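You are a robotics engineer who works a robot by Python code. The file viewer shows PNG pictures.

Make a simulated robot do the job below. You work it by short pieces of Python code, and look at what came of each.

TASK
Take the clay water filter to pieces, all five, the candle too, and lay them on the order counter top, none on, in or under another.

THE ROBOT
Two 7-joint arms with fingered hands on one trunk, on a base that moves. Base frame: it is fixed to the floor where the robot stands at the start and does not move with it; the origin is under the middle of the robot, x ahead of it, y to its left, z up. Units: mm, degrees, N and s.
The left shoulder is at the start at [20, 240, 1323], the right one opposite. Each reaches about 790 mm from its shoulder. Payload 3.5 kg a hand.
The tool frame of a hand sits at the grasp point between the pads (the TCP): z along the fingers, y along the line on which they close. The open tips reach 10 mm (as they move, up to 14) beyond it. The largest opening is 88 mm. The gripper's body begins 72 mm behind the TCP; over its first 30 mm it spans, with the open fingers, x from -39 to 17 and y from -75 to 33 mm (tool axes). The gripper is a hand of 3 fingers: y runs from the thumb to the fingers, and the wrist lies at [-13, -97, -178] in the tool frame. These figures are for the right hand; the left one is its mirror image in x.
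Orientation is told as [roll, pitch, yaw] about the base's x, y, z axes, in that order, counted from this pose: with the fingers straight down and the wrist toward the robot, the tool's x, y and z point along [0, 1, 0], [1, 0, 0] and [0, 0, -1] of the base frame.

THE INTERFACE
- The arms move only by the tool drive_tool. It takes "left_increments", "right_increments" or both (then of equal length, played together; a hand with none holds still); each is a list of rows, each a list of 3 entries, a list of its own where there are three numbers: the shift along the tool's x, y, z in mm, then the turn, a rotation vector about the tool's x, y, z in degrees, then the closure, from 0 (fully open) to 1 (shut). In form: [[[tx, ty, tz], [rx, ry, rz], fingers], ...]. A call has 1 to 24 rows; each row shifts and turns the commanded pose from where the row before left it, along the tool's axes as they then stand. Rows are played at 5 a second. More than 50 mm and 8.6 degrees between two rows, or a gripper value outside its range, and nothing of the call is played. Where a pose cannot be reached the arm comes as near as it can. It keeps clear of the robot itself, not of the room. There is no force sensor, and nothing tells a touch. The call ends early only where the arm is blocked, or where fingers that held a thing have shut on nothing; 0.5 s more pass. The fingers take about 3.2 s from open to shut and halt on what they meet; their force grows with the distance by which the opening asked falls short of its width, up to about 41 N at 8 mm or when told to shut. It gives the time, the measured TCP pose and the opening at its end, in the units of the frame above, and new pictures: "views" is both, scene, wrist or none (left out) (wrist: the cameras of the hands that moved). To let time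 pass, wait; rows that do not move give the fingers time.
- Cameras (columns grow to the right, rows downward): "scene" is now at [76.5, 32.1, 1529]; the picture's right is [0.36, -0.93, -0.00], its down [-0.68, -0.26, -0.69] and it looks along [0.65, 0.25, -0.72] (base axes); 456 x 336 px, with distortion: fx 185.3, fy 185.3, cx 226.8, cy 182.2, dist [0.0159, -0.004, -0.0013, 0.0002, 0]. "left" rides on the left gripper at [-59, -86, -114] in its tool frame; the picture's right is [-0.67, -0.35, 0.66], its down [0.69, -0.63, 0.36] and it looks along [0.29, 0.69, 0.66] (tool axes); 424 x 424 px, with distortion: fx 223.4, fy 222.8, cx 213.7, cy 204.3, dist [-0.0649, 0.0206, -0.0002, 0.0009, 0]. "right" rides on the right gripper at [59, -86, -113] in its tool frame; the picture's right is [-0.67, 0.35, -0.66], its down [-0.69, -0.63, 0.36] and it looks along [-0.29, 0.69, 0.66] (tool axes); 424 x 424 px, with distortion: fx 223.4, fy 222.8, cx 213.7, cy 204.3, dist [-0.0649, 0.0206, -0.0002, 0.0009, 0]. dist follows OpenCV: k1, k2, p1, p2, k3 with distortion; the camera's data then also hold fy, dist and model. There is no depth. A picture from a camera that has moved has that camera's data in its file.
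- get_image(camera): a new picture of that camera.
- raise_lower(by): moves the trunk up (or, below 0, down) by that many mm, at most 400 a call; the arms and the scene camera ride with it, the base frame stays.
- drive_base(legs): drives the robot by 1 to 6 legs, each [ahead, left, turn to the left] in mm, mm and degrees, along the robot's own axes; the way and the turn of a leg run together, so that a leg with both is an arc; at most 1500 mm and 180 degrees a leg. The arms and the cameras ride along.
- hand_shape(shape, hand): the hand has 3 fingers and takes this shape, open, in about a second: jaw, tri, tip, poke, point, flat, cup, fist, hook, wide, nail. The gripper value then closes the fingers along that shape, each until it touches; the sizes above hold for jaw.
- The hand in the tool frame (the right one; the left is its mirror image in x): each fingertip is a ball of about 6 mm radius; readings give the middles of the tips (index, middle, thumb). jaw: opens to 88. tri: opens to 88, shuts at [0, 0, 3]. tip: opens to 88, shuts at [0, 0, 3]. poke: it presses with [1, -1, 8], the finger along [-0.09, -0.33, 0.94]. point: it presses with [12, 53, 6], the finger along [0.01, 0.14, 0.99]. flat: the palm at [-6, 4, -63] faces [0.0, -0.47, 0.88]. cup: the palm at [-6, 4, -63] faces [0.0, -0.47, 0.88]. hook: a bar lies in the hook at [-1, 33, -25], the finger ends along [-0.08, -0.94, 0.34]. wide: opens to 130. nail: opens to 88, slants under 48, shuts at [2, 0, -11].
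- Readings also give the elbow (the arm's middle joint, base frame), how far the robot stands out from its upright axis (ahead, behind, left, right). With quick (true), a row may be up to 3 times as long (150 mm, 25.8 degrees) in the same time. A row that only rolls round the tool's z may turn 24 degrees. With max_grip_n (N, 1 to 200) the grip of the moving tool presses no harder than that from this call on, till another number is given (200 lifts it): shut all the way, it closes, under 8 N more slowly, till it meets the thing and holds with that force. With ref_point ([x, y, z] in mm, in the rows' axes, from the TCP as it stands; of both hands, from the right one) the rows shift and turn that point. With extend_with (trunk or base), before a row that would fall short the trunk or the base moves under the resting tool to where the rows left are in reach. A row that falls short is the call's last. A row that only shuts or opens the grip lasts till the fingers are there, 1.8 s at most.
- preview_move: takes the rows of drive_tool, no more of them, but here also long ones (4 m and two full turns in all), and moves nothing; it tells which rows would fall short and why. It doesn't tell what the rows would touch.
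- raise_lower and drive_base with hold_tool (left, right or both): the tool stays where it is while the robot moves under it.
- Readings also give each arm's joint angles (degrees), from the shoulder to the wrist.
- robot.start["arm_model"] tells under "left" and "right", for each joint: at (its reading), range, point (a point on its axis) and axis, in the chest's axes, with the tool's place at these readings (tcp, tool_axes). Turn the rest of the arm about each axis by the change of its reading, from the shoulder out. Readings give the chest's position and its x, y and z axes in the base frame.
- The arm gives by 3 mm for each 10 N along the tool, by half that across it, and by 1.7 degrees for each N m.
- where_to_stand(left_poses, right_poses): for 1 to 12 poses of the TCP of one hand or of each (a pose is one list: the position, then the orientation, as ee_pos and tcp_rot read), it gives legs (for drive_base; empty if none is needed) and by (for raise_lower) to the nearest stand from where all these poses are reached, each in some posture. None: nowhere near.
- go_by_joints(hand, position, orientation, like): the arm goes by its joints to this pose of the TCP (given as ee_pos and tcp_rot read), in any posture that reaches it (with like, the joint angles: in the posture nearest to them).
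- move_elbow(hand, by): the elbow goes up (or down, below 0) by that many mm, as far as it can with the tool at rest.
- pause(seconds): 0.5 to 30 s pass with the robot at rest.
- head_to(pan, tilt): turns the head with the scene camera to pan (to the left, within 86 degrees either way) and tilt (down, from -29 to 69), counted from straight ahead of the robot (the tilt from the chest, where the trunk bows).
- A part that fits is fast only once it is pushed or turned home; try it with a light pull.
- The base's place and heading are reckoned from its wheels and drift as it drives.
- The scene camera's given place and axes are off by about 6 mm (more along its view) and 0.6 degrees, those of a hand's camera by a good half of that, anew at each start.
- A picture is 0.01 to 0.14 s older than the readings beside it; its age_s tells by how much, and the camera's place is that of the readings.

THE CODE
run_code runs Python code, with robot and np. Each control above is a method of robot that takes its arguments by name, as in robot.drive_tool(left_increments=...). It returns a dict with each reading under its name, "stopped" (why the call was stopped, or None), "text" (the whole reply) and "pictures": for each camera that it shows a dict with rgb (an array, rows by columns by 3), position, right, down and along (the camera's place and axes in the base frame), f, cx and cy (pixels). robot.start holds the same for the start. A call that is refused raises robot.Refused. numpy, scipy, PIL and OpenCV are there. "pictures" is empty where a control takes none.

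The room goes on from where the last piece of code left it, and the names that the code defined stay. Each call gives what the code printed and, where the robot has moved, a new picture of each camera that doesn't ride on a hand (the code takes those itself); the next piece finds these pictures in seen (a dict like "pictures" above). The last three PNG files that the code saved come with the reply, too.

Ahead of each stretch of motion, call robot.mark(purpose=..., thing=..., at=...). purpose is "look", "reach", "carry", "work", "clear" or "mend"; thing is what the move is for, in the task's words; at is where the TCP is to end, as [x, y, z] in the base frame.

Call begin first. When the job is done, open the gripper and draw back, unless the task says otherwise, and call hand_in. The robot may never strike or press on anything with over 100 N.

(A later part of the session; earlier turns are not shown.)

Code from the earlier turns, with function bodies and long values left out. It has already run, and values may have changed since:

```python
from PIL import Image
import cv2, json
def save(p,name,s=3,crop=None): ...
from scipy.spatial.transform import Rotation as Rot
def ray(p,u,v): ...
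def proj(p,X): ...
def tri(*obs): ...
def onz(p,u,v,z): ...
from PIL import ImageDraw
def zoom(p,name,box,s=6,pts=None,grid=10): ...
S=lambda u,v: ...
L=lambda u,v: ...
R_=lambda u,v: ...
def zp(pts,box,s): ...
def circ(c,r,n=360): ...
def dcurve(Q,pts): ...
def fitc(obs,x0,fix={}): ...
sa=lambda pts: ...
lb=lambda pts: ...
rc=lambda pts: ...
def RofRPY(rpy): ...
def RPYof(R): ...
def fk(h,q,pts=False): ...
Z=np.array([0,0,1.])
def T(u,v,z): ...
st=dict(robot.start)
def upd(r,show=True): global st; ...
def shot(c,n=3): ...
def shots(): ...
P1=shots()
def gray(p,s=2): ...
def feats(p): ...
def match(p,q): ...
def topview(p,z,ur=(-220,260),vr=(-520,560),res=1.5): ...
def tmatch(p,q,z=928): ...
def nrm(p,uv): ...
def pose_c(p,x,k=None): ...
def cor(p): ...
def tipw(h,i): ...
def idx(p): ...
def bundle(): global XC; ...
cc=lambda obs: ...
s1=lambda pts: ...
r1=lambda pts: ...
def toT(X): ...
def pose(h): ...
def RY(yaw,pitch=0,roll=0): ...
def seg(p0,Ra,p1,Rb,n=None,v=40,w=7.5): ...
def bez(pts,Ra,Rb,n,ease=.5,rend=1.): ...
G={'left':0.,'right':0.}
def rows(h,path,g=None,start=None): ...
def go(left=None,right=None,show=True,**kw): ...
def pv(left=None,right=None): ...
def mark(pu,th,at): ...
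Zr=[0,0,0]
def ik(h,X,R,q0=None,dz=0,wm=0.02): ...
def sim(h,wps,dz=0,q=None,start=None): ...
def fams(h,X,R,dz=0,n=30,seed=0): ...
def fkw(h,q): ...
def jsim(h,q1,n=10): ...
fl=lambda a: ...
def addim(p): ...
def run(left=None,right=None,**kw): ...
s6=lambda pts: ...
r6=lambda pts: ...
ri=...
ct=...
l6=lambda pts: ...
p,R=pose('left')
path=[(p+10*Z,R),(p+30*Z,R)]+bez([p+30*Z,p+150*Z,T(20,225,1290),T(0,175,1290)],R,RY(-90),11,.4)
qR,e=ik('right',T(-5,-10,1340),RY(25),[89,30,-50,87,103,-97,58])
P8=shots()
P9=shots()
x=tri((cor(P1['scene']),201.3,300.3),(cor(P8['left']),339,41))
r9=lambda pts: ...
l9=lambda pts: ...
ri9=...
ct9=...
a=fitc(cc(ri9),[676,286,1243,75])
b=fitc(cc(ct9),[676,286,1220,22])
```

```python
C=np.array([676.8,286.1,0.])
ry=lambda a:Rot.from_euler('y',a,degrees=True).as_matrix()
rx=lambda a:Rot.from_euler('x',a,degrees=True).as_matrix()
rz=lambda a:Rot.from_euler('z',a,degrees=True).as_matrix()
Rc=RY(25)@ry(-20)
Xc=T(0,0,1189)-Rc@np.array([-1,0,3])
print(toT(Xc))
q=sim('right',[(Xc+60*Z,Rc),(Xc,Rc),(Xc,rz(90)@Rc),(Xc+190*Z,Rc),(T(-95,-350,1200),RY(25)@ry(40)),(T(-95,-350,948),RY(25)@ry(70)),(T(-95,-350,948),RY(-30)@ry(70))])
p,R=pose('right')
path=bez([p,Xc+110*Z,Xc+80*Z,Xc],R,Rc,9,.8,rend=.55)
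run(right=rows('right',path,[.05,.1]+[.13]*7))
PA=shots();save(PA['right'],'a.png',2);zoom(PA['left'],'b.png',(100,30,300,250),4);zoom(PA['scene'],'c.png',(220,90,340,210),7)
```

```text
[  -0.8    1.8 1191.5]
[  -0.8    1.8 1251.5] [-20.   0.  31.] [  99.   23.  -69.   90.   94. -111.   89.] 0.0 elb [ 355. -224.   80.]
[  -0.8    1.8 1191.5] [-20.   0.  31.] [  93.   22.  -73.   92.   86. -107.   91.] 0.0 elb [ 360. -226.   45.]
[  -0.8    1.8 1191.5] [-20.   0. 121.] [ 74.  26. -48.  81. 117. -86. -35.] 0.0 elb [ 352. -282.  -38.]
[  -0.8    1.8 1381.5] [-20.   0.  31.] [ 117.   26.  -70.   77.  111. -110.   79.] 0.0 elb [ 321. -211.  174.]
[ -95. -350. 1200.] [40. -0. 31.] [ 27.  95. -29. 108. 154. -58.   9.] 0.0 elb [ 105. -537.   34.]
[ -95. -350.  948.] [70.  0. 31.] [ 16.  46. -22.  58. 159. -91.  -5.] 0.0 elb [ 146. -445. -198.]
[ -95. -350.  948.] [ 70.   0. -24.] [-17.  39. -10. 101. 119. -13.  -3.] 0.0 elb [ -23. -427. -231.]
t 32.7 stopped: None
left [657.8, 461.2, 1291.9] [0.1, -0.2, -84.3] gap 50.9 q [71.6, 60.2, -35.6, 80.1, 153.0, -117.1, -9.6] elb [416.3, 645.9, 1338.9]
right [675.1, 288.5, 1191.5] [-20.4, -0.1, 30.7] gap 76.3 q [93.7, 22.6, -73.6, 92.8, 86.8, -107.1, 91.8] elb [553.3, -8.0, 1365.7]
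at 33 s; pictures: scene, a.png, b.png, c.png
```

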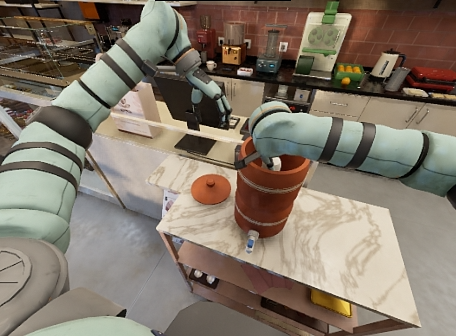

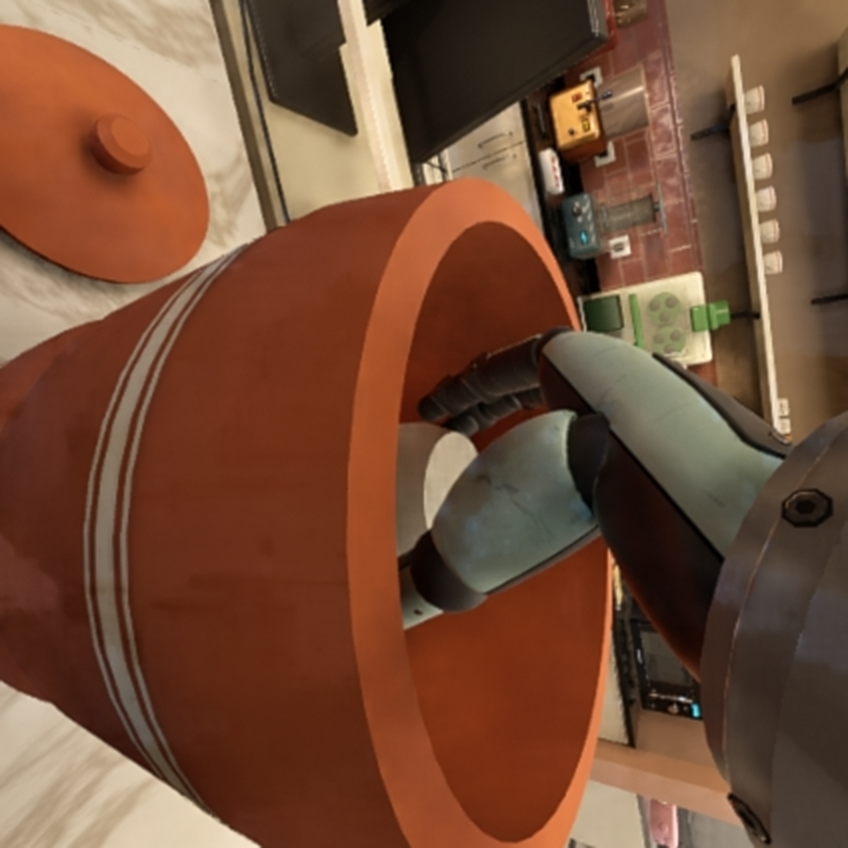

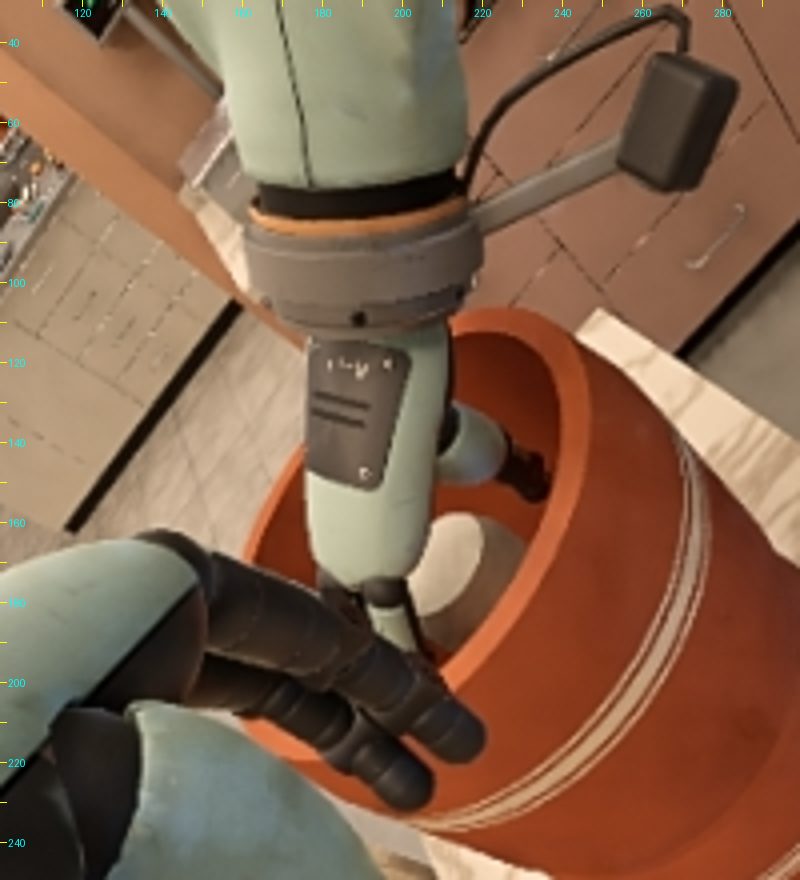

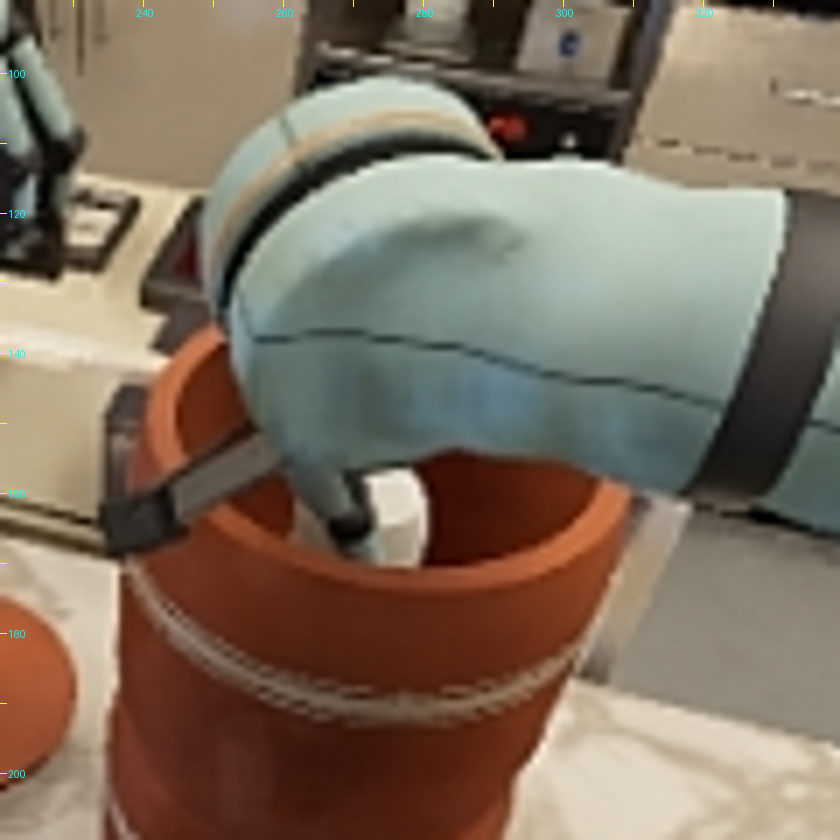

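```python
go(right=[[Zr,Zr,1.]],max_grip_n=30);print(st['right_fingertips'])
PB=shots()
def wrow(h,d,rv=Zr,g=None):
    R=pose(h)[1];return [fl(R.T@np.array(d,float)),fl(R.T@np.array(rv,float)),G[h] if g is None else g]
assert 38<st['right_finger_gap']<58
mark('work','candle',T(0,0,1390))
go(right=[wrow('right',2.5*Z)]*4);print(st['right_fingertips'])
PC=shots()
def pair(a,b,name,box,s):
    zoom(a,'/tmp/1.jpg',box,s);zoom(b,'/tmp/2.jpg',box,s);Image.fromarray(np.hstack([np.array(Image.open('/tmp/1.jpg')),np.array(Image.open('/tmp/2.jpg'))])).save(name)
pair(PB['left'],PC['left'],'a.png',(150,90,350,280),4);pair(PB['right'],PC['right'],'b.png',(0,0,380,424),2)
```

```text
t 34.9 stopped: None
left [657.5, 461.9, 1292.6] [0.1, -0.3, -84.3] gap 50.9 q [71.6, 60.2, -35.6, 80.1, 153.0, -117.1, -9.5] elb [416.3, 645.9, 1338.9]
right [675.0, 288.7, 1191.6] [-20.3, 0.1, 30.6] gap 38.0 q [93.7, 22.6, -73.6, 92.7, 87.1, -107.2, 91.8] elb [553.3, -8.0, 1365.7]
[[4.4, 29.6, 3.1], [-8.8, 28.8, 3.3], [1.4, -27.1, 3.2]]
Traceback (most recent call last):
  File "code25", line 6, in <module>
    assert 38<st['right_finger_gap']<58
           ^^^^^^^^^^^^^^^^^^^^^^^^^^^^
AssertionError
at 35 s; pictures: scene
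```

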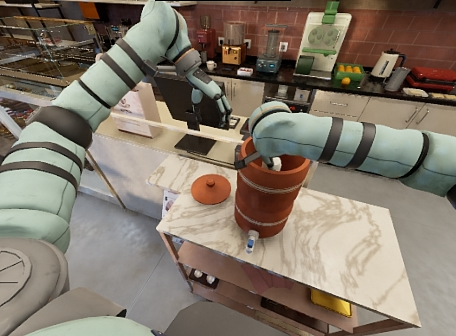

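```python
mark('work','candle',T(0,0,1390))
go(right=[wrow('right',2.5*Z)]*4);print(st['right_fingertips'])
PC=shots()
def pair(a,b,name,box,s):
    zoom(a,'/tmp/1.jpg',box,s);zoom(b,'/tmp/2.jpg',box,s);Image.fromarray(np.hstack([np.array(Image.open('/tmp/1.jpg')),np.array(Image.open('/tmp/2.jpg'))])).save(name)
pair(PB['left'],PC['left'],'a.png',(150,90,350,280),4);pair(PB['right'],PC['right'],'b.png',(0,0,380,424),2)
```

```text
t 36.2 stopped: None
left [659.2, 460.5, 1290.8] [0.0, -0.2, -84.3] gap 50.9 q [71.5, 60.4, -35.5, 80.6, 153.1, -117.0, -9.4] elb [414.4, 644.9, 1341.5]
right [677.4, 286.8, 1195.5] [-20.2, 0.2, 30.6] gap 36.0 q [94.3, 23.0, -73.3, 93.1, 87.9, -107.6, 91.9] elb [556.1, -11.7, 1366.3]
[[5.1, 28.6, 4.0], [-8.5, 27.5, 4.0], [2.3, -27.4, 2.6]]
at 36 s; pictures: scene, a.png, b.png
```

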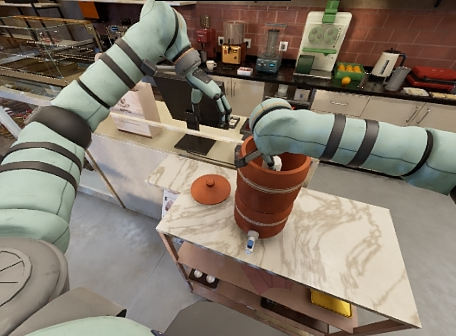

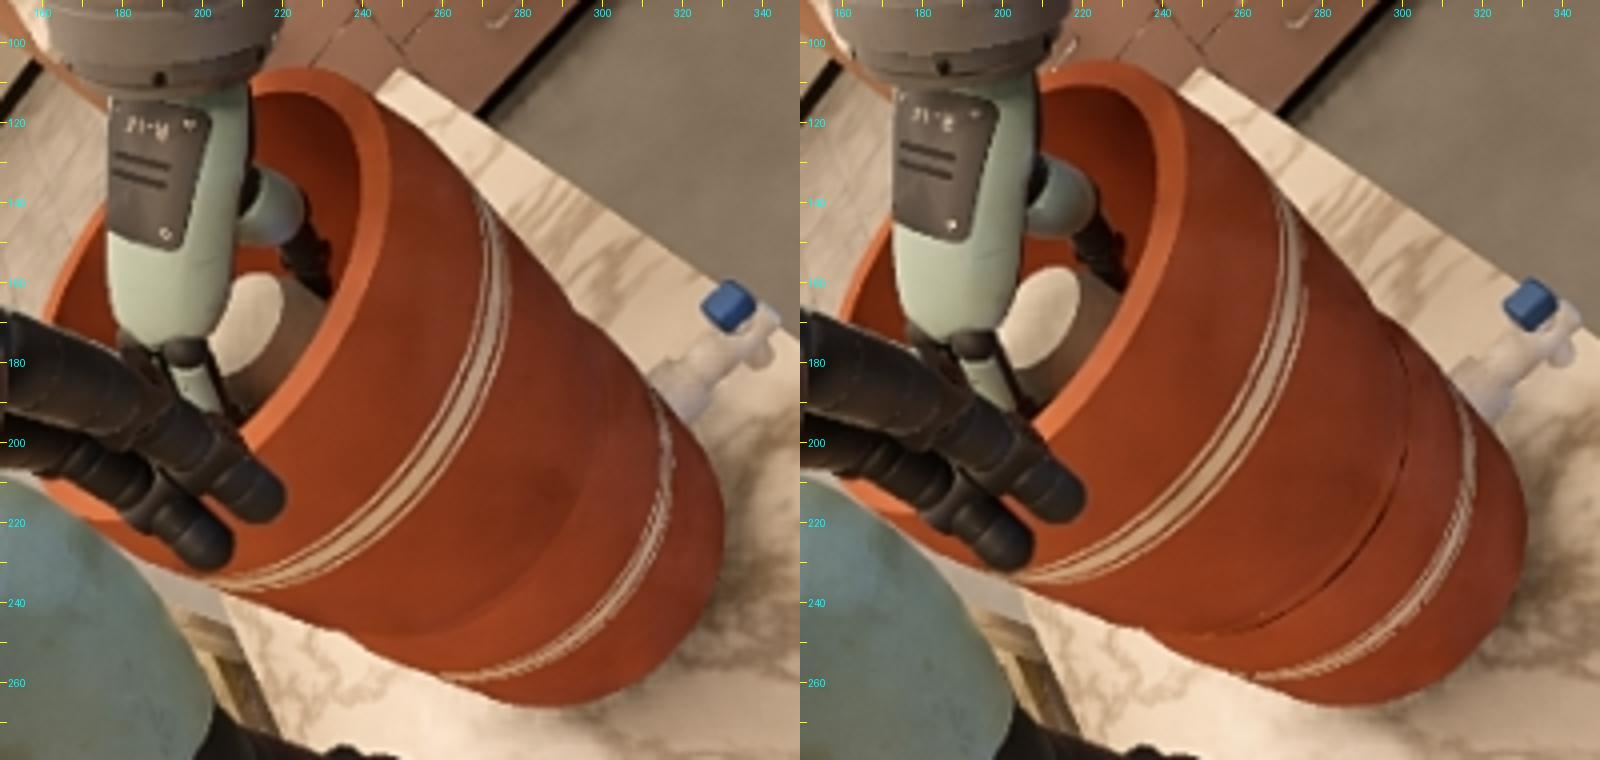

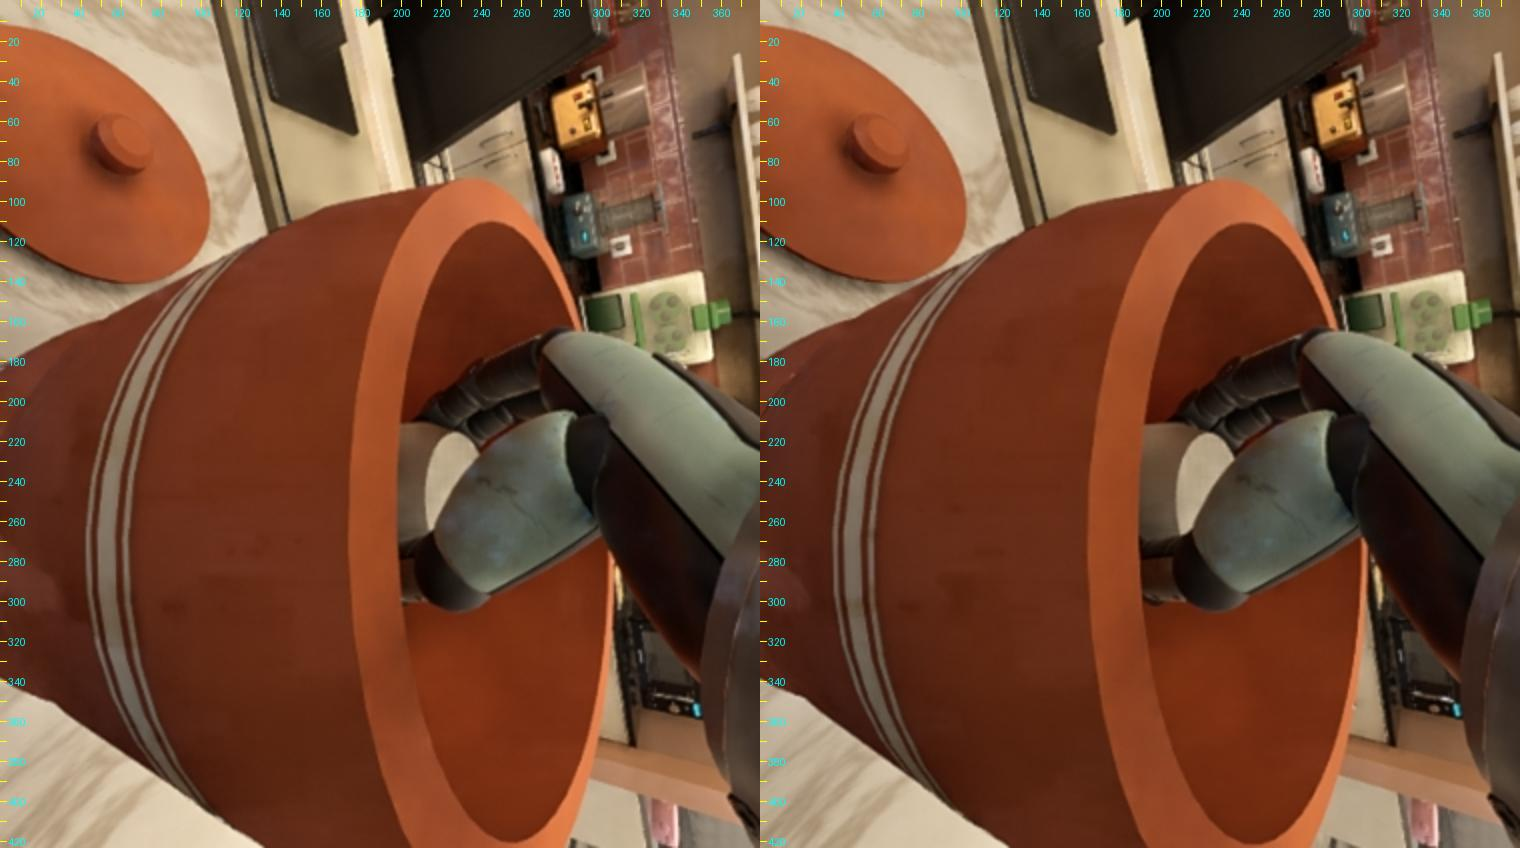

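```python
mark('work','candle',T(0,0,1192))
go(right=[wrow('right',-4*Z)]*2,show=False)
PD0=shots();print(st['right_ee_pos'])
rw=[wrow('right',Zr,a*Z) for a in (3,5,7,7,7,6)]
run(right=rw,ref_point=[-1,1,3]);print(st['right_fingertips'])
PD=shots()
pair(PD0['left'],PD['left'],'a.png',(150,90,350,280),4);pair(PD0['right'],PD['right'],'b.png',(0,0,380,424),2)
```

```text
[677.1, 286.4, 1193.3]
t 38.5 stopped: None
left [656.3, 461.4, 1291.8] [0.1, -0.3, -84.3] gap 50.9 q [71.4, 60.2, -35.6, 80.2, 153.0, -117.1, -9.6] elb [413.6, 643.4, 1338.8]
right [675.1, 286.8, 1193.4] [-20.7, 0.0, 65.3] gap 35.7 q [83.2, 30.5, -64.0, 99.8, 80.1, -84.5, 45.5] elb [557.5, -62.6, 1329.2]
[[6.9, 28.4, 4.2], [-8.5, 27.5, 4.0], [1.0, -27.1, 3.3]]
at 38 s; pictures: scene, a.png, b.png
```

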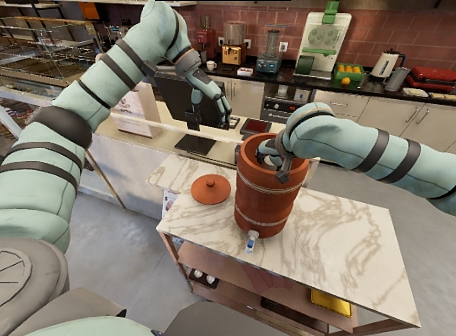

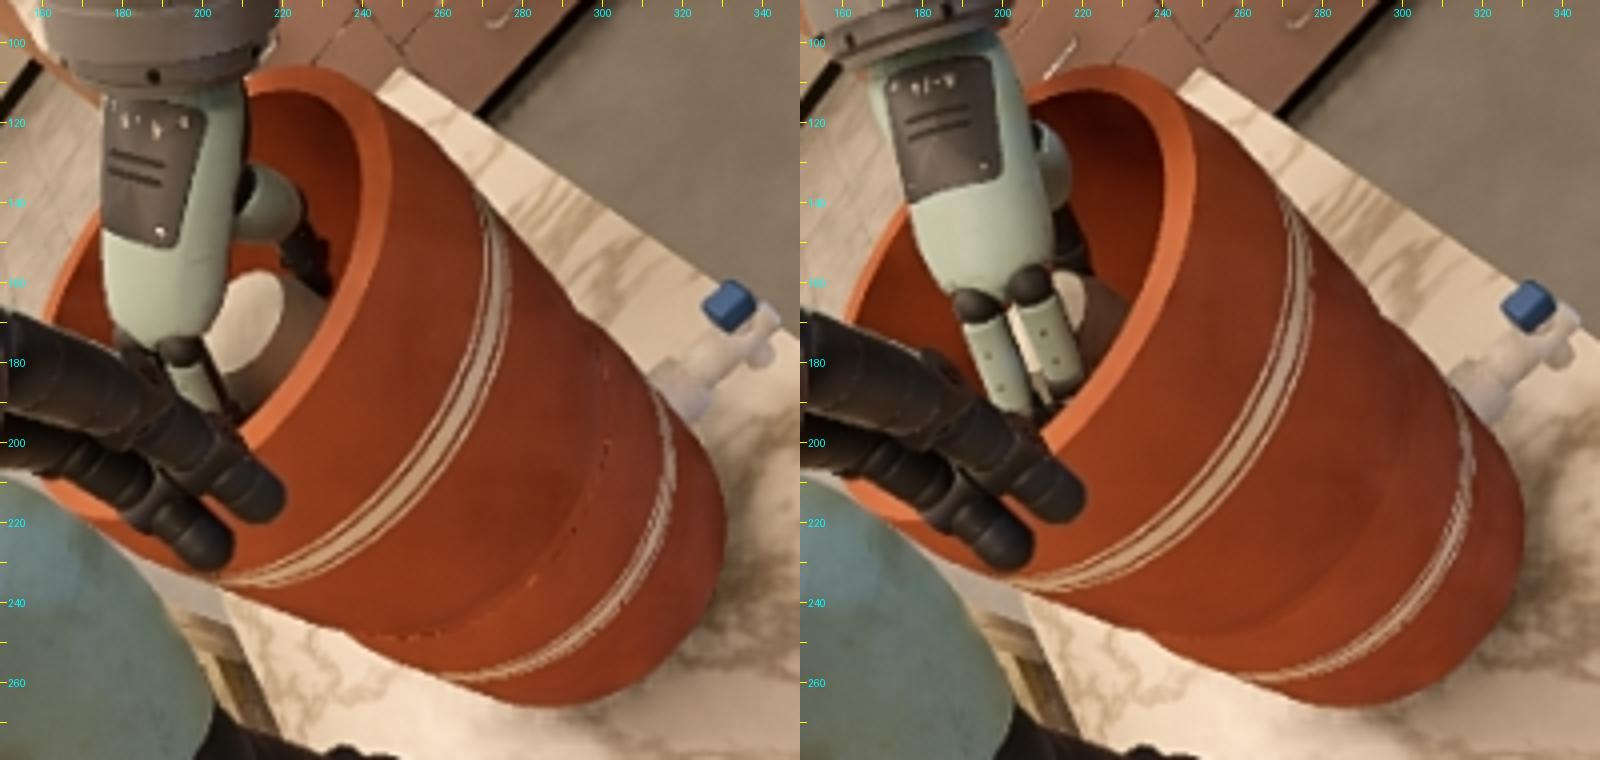

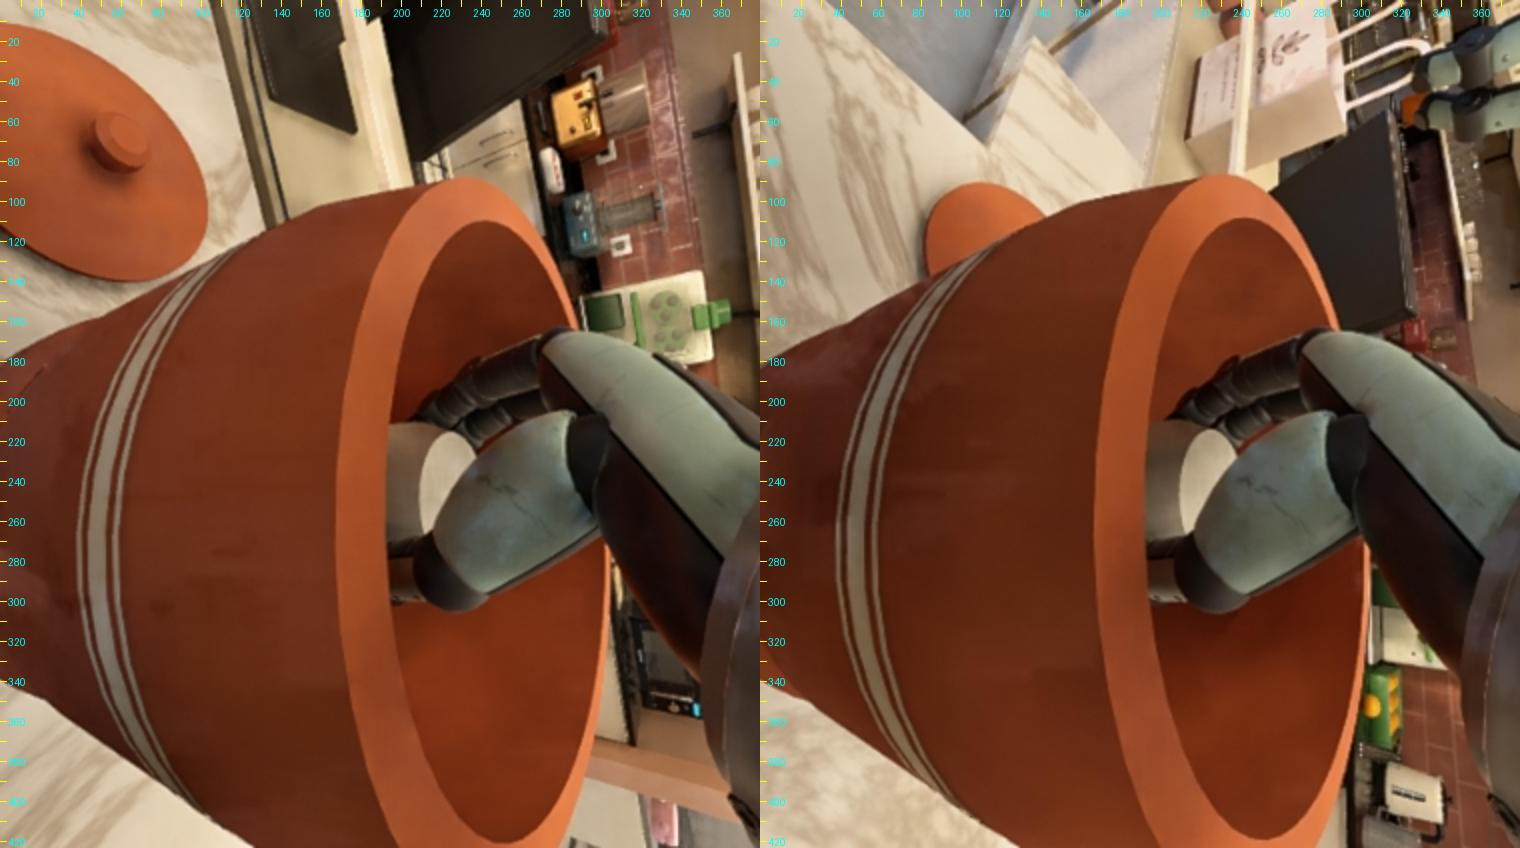

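```python
def unwrap(p,a0=60,a1=280,c=None):
    p=cor(p);c=C if c is None else c
    A=np.radians(np.arange(a0,a1,.25)+5.6);zz=np.arange(1243,1100,-.5)
    rr=np.interp(zz,[1097,1120,1150,1190,1215,1244],[87,92,94.5,94,92,87])
    X=np.stack([c[0]+rr[:,None]*np.cos(A),c[1]+rr[:,None]*np.sin(A),zz[:,None]+0*A],-1)
    uv=proj(p,X.reshape(-1,3)).reshape(len(zz),len(A),2).astype(np.float32)
    n=np.stack([np.cos(A),np.sin(A),0*A],-1)[None];d=p['position']-X;vis=(n*d).sum(-1)/np.linalg.norm(d,axis=-1)>.15
    im=cv2.remap(p['rgb'][...,0].astype(np.float32),uv[...,0],uv[...,1],cv2.INTER_CUBIC)
    im=cv2.GaussianBlur(im,(0,0),1.5);hp=im/(cv2.GaussianBlur(im*vis,(0,0),sigmaX=25,sigmaY=.1)/(cv2.GaussianBlur(vis.astype(np.float32),(0,0),sigmaX=25,sigmaY=.1)+1e-6)+1e-3)-1
    return (np.clip(128+hp*1800,0,255)*vis).astype(np.uint8)
Image.fromarray(np.vstack([unwrap(PD0['left']),unwrap(PD['left']),unwrap(PD0['right']),unwrap(PD['right'])])).save('a.png')
```

```text
at 38 s; pictures: a.png
```

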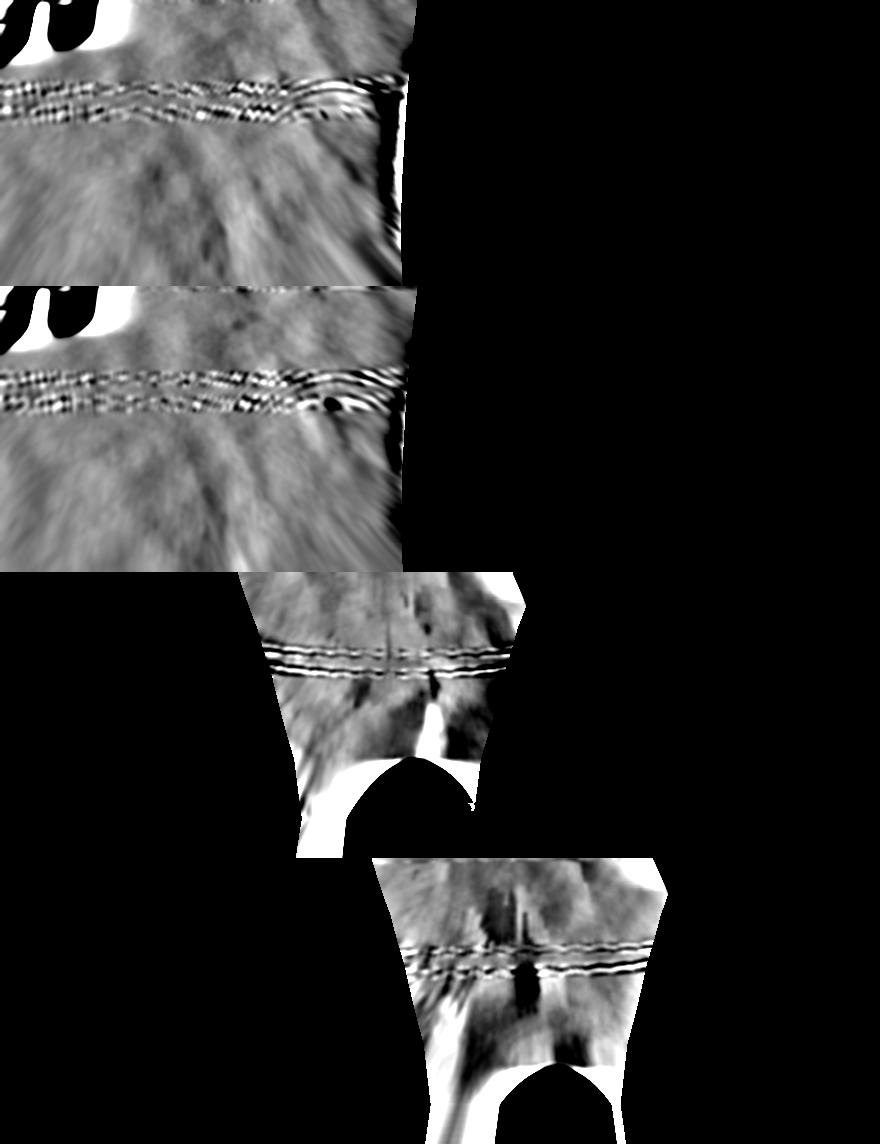

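```python
from scipy.ndimage import map_coordinates,gaussian_filter1d
def facets(p,r0,z=1244,c=None,half=38,dr=5):
    p=cor(p);c=C if c is None else c
    a0=np.degrees(np.arctan2(*(p['position']-c)[[1,0]]))%360
    A=np.arange(a0-half,a0+half,.2);rr=np.arange(r0-dr,r0+dr,.05)
    X=np.stack([c[0]+rr[:,None]*np.cos(np.radians(A)),c[1]+rr[:,None]*np.sin(np.radians(A)),z+0*rr[:,None]*A],-1)
    uv=proj(p,X.reshape(-1,3));im=map_coordinates(p['rgb'].astype(float).sum(2),[uv[:,1],uv[:,0]],order=3).reshape(len(rr),len(A))
    g=abs(gaussian_filter1d(im,4,axis=0,order=1));g=np.maximum(g-.5*g.max(0),0);r=(g*rr[:,None]).sum(0)/g.sum(0)
    d=r-np.polyval(np.polyfit(A-a0,r,5),A-a0)
    return A,d,a0
def phase(p,r0,**k):
    A,d,a0=facets(p,r0,**k);Ns=np.arange(20,100);F=np.array([np.mean(d*np.exp(1j*n*np.radians(A))) for n in Ns]);i=abs(F).argmax()
    return round(a0,1),int(Ns[i]),round(abs(F[i]),3),{n:round(float(np.degrees(np.angle(F[n-20]))/n%(360/n)),2) for n in (32,40,48,64)}
for n,p in (('A',PA),('B',PB),('C',PC),('D0',PD0),('D',PD)):
    print(n,phase(p['right'],88,dr=4),phase(p['right'],78,dr=4))
```

```text
code29:9: RuntimeWarning: invalid value encountered in divide
  g=abs(gaussian_filter1d(im,4,axis=0,order=1));g=np.maximum(g-.5*g.max(0),0);r=(g*rr[:,None]).sum(0)/g.sum(0)
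A (np.float64(162.3), 20, np.float64(nan), {32: nan, 40: nan, 48: nan, 64: nan}) (np.float64(162.3), 50, np.float64(0.132), {32: 2.67, 40: 8.87, 48: 5.67, 64: 1.62})
B (np.float64(162.5), 20, np.float64(nan), {32: nan, 40: nan, 48: nan, 64: nan}) (np.float64(162.5), 21, np.float64(0.026), {32: 9.6, 40: 6.73, 48: 4.96, 64: 1.37})
C (np.float64(161.9), 20, np.float64(nan), {32: nan, 40: nan, 48: nan, 64: nan}) (np.float64(161.9), 41, np.float64(0.024), {32: 8.53, 40: 2.7, 48: 5.18, 64: 3.0})
D0 (np.float64(162.4), 20, np.float64(nan), {32: nan, 40: nan, 48: nan, 64: nan}) (np.float64(162.4), 57, np.float64(0.026), {32: 9.38, 40: 3.05, 48: 6.77, 64: 5.38})
D (np.float64(196.9), 20, np.float64(nan), {32: nan, 40: nan, 48: nan, 64: nan}) (np.float64(196.9), 35, np.float64(0.231), {32: 1.44, 40: 4.74, 48: 0.72, 64: 4.35})
at 38 s; pictures: none, as the robot has not moved
```

```python
def polar(p,z=1244,c=None,half=42):
    p=cor(p);c=C if c is None else c
    a0=np.degrees(np.arctan2(*(p['position']-c)[[1,0]]))%360
    A=np.arange(a0-half,a0+half,.1);rr=np.arange(70,95,.1)
    X=np.stack([c[0]+rr[:,None]*np.cos(np.radians(A)),c[1]+rr[:,None]*np.sin(np.radians(A)),z+0*rr[:,None]*A],-1)
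    uv=proj(p,X.reshape(-1,3)).reshape(len(rr),len(A),2).astype(np.float32)
    return A,rr,cv2.remap(p['rgb'],uv[...,0],uv[...,1],cv2.INTER_CUBIC)
Image.fromarray(np.vstack([polar(p['right'])[2] for p in (PB,PC,PD0,PD)])).save('a.png')
def ph2(p,half=26,**k):
    A,rr,im=polar(p,half=half,**k);f=im[...,0].astype(float)-im[...,2];g=gaussian_filter1d(f,3,axis=0,order=1);out=[]
    for s in (1,-1):
        h=s*g;h=np.maximum(h-.6*h.max(0),0);r=(h*rr[:,None]).sum(0)/h.sum(0);d=np.clip(r-np.polyval(np.polyfit(A-A.mean(),r,4),A-A.mean()),-.3,.3)
        Ns=np.arange(24,100);F=np.array([np.mean(d*np.exp(1j*n*np.radians(A))) for n in Ns]);i=abs(F).argmax()
        out.append((float(r.mean().round(1)),int(Ns[i]),float(abs(F[i]).round(3)),{n:round(float(np.degrees(np.angle(F[n-24]))/n%(360/n)),2) for n in (32,40,48,64)}))
    return out
for p in (PA,PB,PC,PD0,PD): print(ph2(p['right']))
```

```text
[(78.8, 28, 0.085, {32: 8.9, 40: 2.1, 48: 4.4, 64: 4.34}), (88.2, 24, 0.06, {32: 7.96, 40: 6.49, 48: 6.11, 64: 1.16})]
[(78.1, 30, 0.104, {32: 10.96, 40: 1.53, 48: 5.59, 64: 3.32}), (87.5, 32, 0.059, {32: 8.97, 40: 7.45, 48: 6.91, 64: 2.43})]
[(75.8, 24, 0.064, {32: 1.97, 40: 2.3, 48: 2.65, 64: 2.3}), (85.9, 24, 0.066, {32: 8.42, 40: 6.7, 48: 6.28, 64: 5.22})]
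[(76.7, 24, 0.07, {32: 2.31, 40: 3.13, 48: 3.21, 64: 3.5}), (86.3, 24, 0.067, {32: 8.47, 40: 6.55, 48: 6.07, 64: 0.64})]
[(78.6, 29, 0.074, {32: 10.3, 40: 0.34, 48: 2.23, 64: 3.99}), (89.3, 24, 0.064, {32: 8.97, 40: 5.47, 48: 3.42, 64: 2.11})]
at 38 s; pictures: a.png
```

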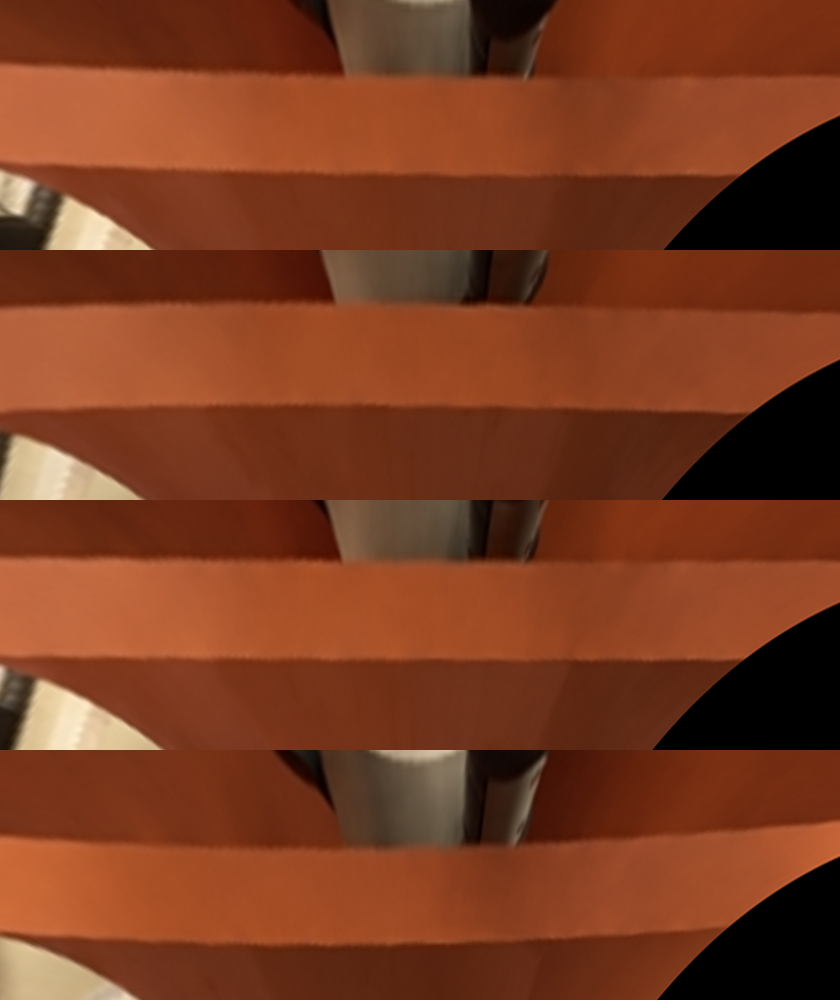

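```python
im=Image.new('RGB',(1100,900),'white');d=ImageDraw.Draw(im)
for k,p in enumerate((PB,PC,PD0,PD)):
    A,rr,pi=polar(p['right'],half=28);f=pi[...,0].astype(float);g=gaussian_filter1d(f,3,axis=0,order=1);g[:120]=0
    h=-g;h=np.maximum(h-.5*h.max(0),0);r=(h*rr[:,None]).sum(0)/h.sum(0);r=gaussian_filter1d(r,4);e=r-np.polyval(np.polyfit(A-A.mean(),r,2),A-A.mean())
    d.line([((a-130)*11,100+200*k-100*x) for a,x in zip(A,e)],fill='black')
for a in range(130,230,10): d.line([(a-130)*11,0,(a-130)*11,900],fill='lightgray');d.text(((a-130)*11,0),str(a),fill='red')
im.save('a.png')
```

```text
at 38 s; pictures: a.png
```

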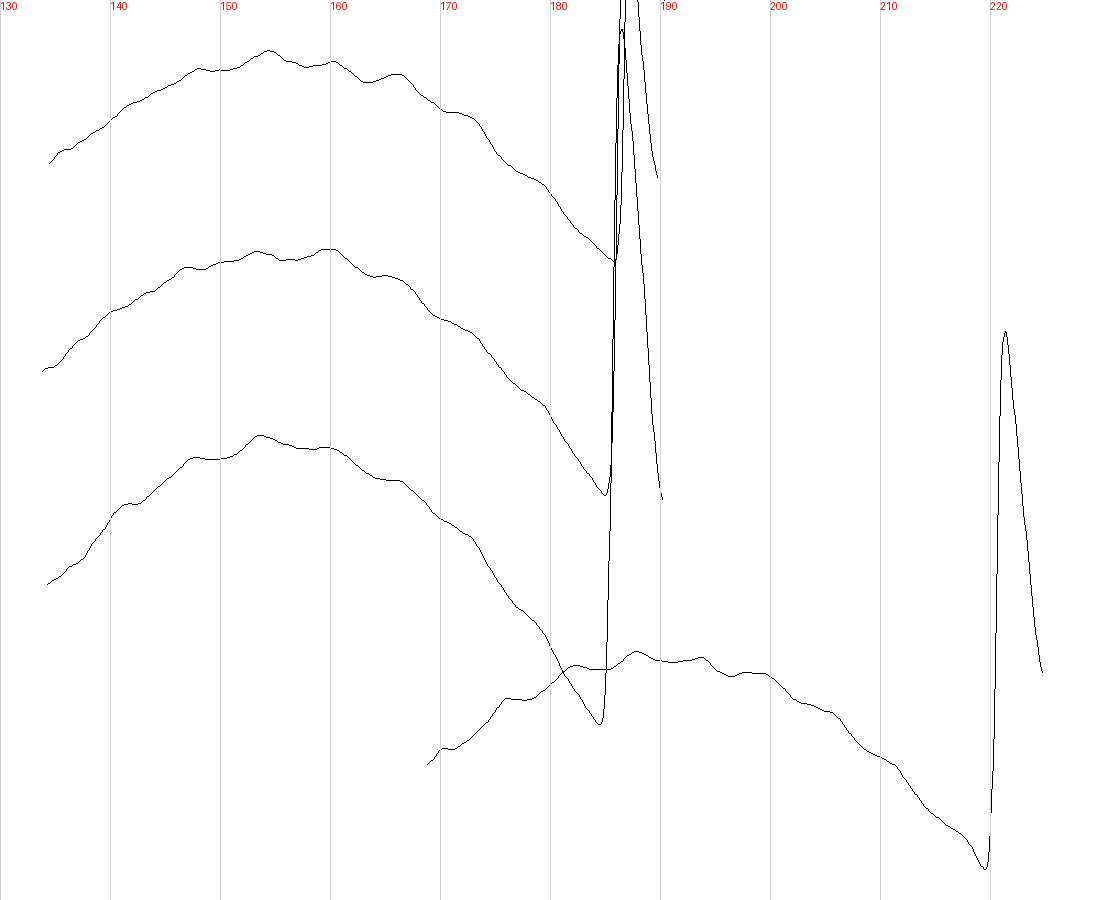

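```python
rw=[wrow('right',-dz*Z,a*Z) for dz,a in ((2,3),(1,6),(0,7),(0,7),(0,5.9))]
run(right=rw,ref_point=[-1,1,3]);print(st['right_fingertips'])
PE=shots()
def facetplot(ps,ref):
    im=Image.new('RGB',(1000,150*len(ps)+50),'white');d=ImageDraw.Draw(im)
    for k,p in enumerate(ps):
        q=dict(ref);q['rgb']=p['rgb']
        A,rr,pi=polar(q,half=21);f=pi[...,0].astype(float);g=gaussian_filter1d(f,3,axis=0,order=1);g[:120]=0;g[215:]=0
        h=-g;h=np.maximum(h-.5*h.max(0),0);r=(h*rr[:,None]).sum(0)/h.sum(0);r=gaussian_filter1d(r,4);A=A-A.mean();e=r-np.polyval(np.polyfit(A,r,3),A)
        d.line([(500+a*20,100+150*k-500*x) for a,x in zip(A,e)],fill='black')
        F=np.mean(e*np.exp(56j*np.radians(A)));print(k,r.mean().round(1),abs(F).round(3),(np.degrees(np.angle(F))/56).round(2))
    im.save('c.png')
facetplot([p['right'] for p in (PB,PC,PD0,PD,PE)],PD0['right'])
pair(PD['left'],PE['left'],'a.png',(150,90,350,280),4);pair(PD['right'],PE['right'],'b.png',(0,0,380,424),2)
```

```text
t 39.9 stopped: None
left [657.3, 462.8, 1291.0] [0.1, -0.3, -84.3] gap 50.9 q [71.5, 60.1, -35.6, 80.0, 152.9, -117.1, -9.6] elb [417.8, 643.2, 1339.0]
right [674.6, 285.2, 1191.7] [-20.7, -0.3, 94.3] gap 36.2 q [77.2, 33.0, -57.3, 95.2, 95.2, -72.6, 0.3] elb [551.1, -89.7, 1302.1]
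[[4.8, 28.1, 2.9], [-8.9, 29.7, 4.0], [-0.3, -26.7, 2.6]]
0 83.7 0.025 -2.15
1 87.0 0.019 -1.86
2 85.9 0.026 -2.17
3 86.1 0.027 3.0
4 83.2 0.018 0.13
at 40 s; pictures: scene, c.png, a.png, b.png
```

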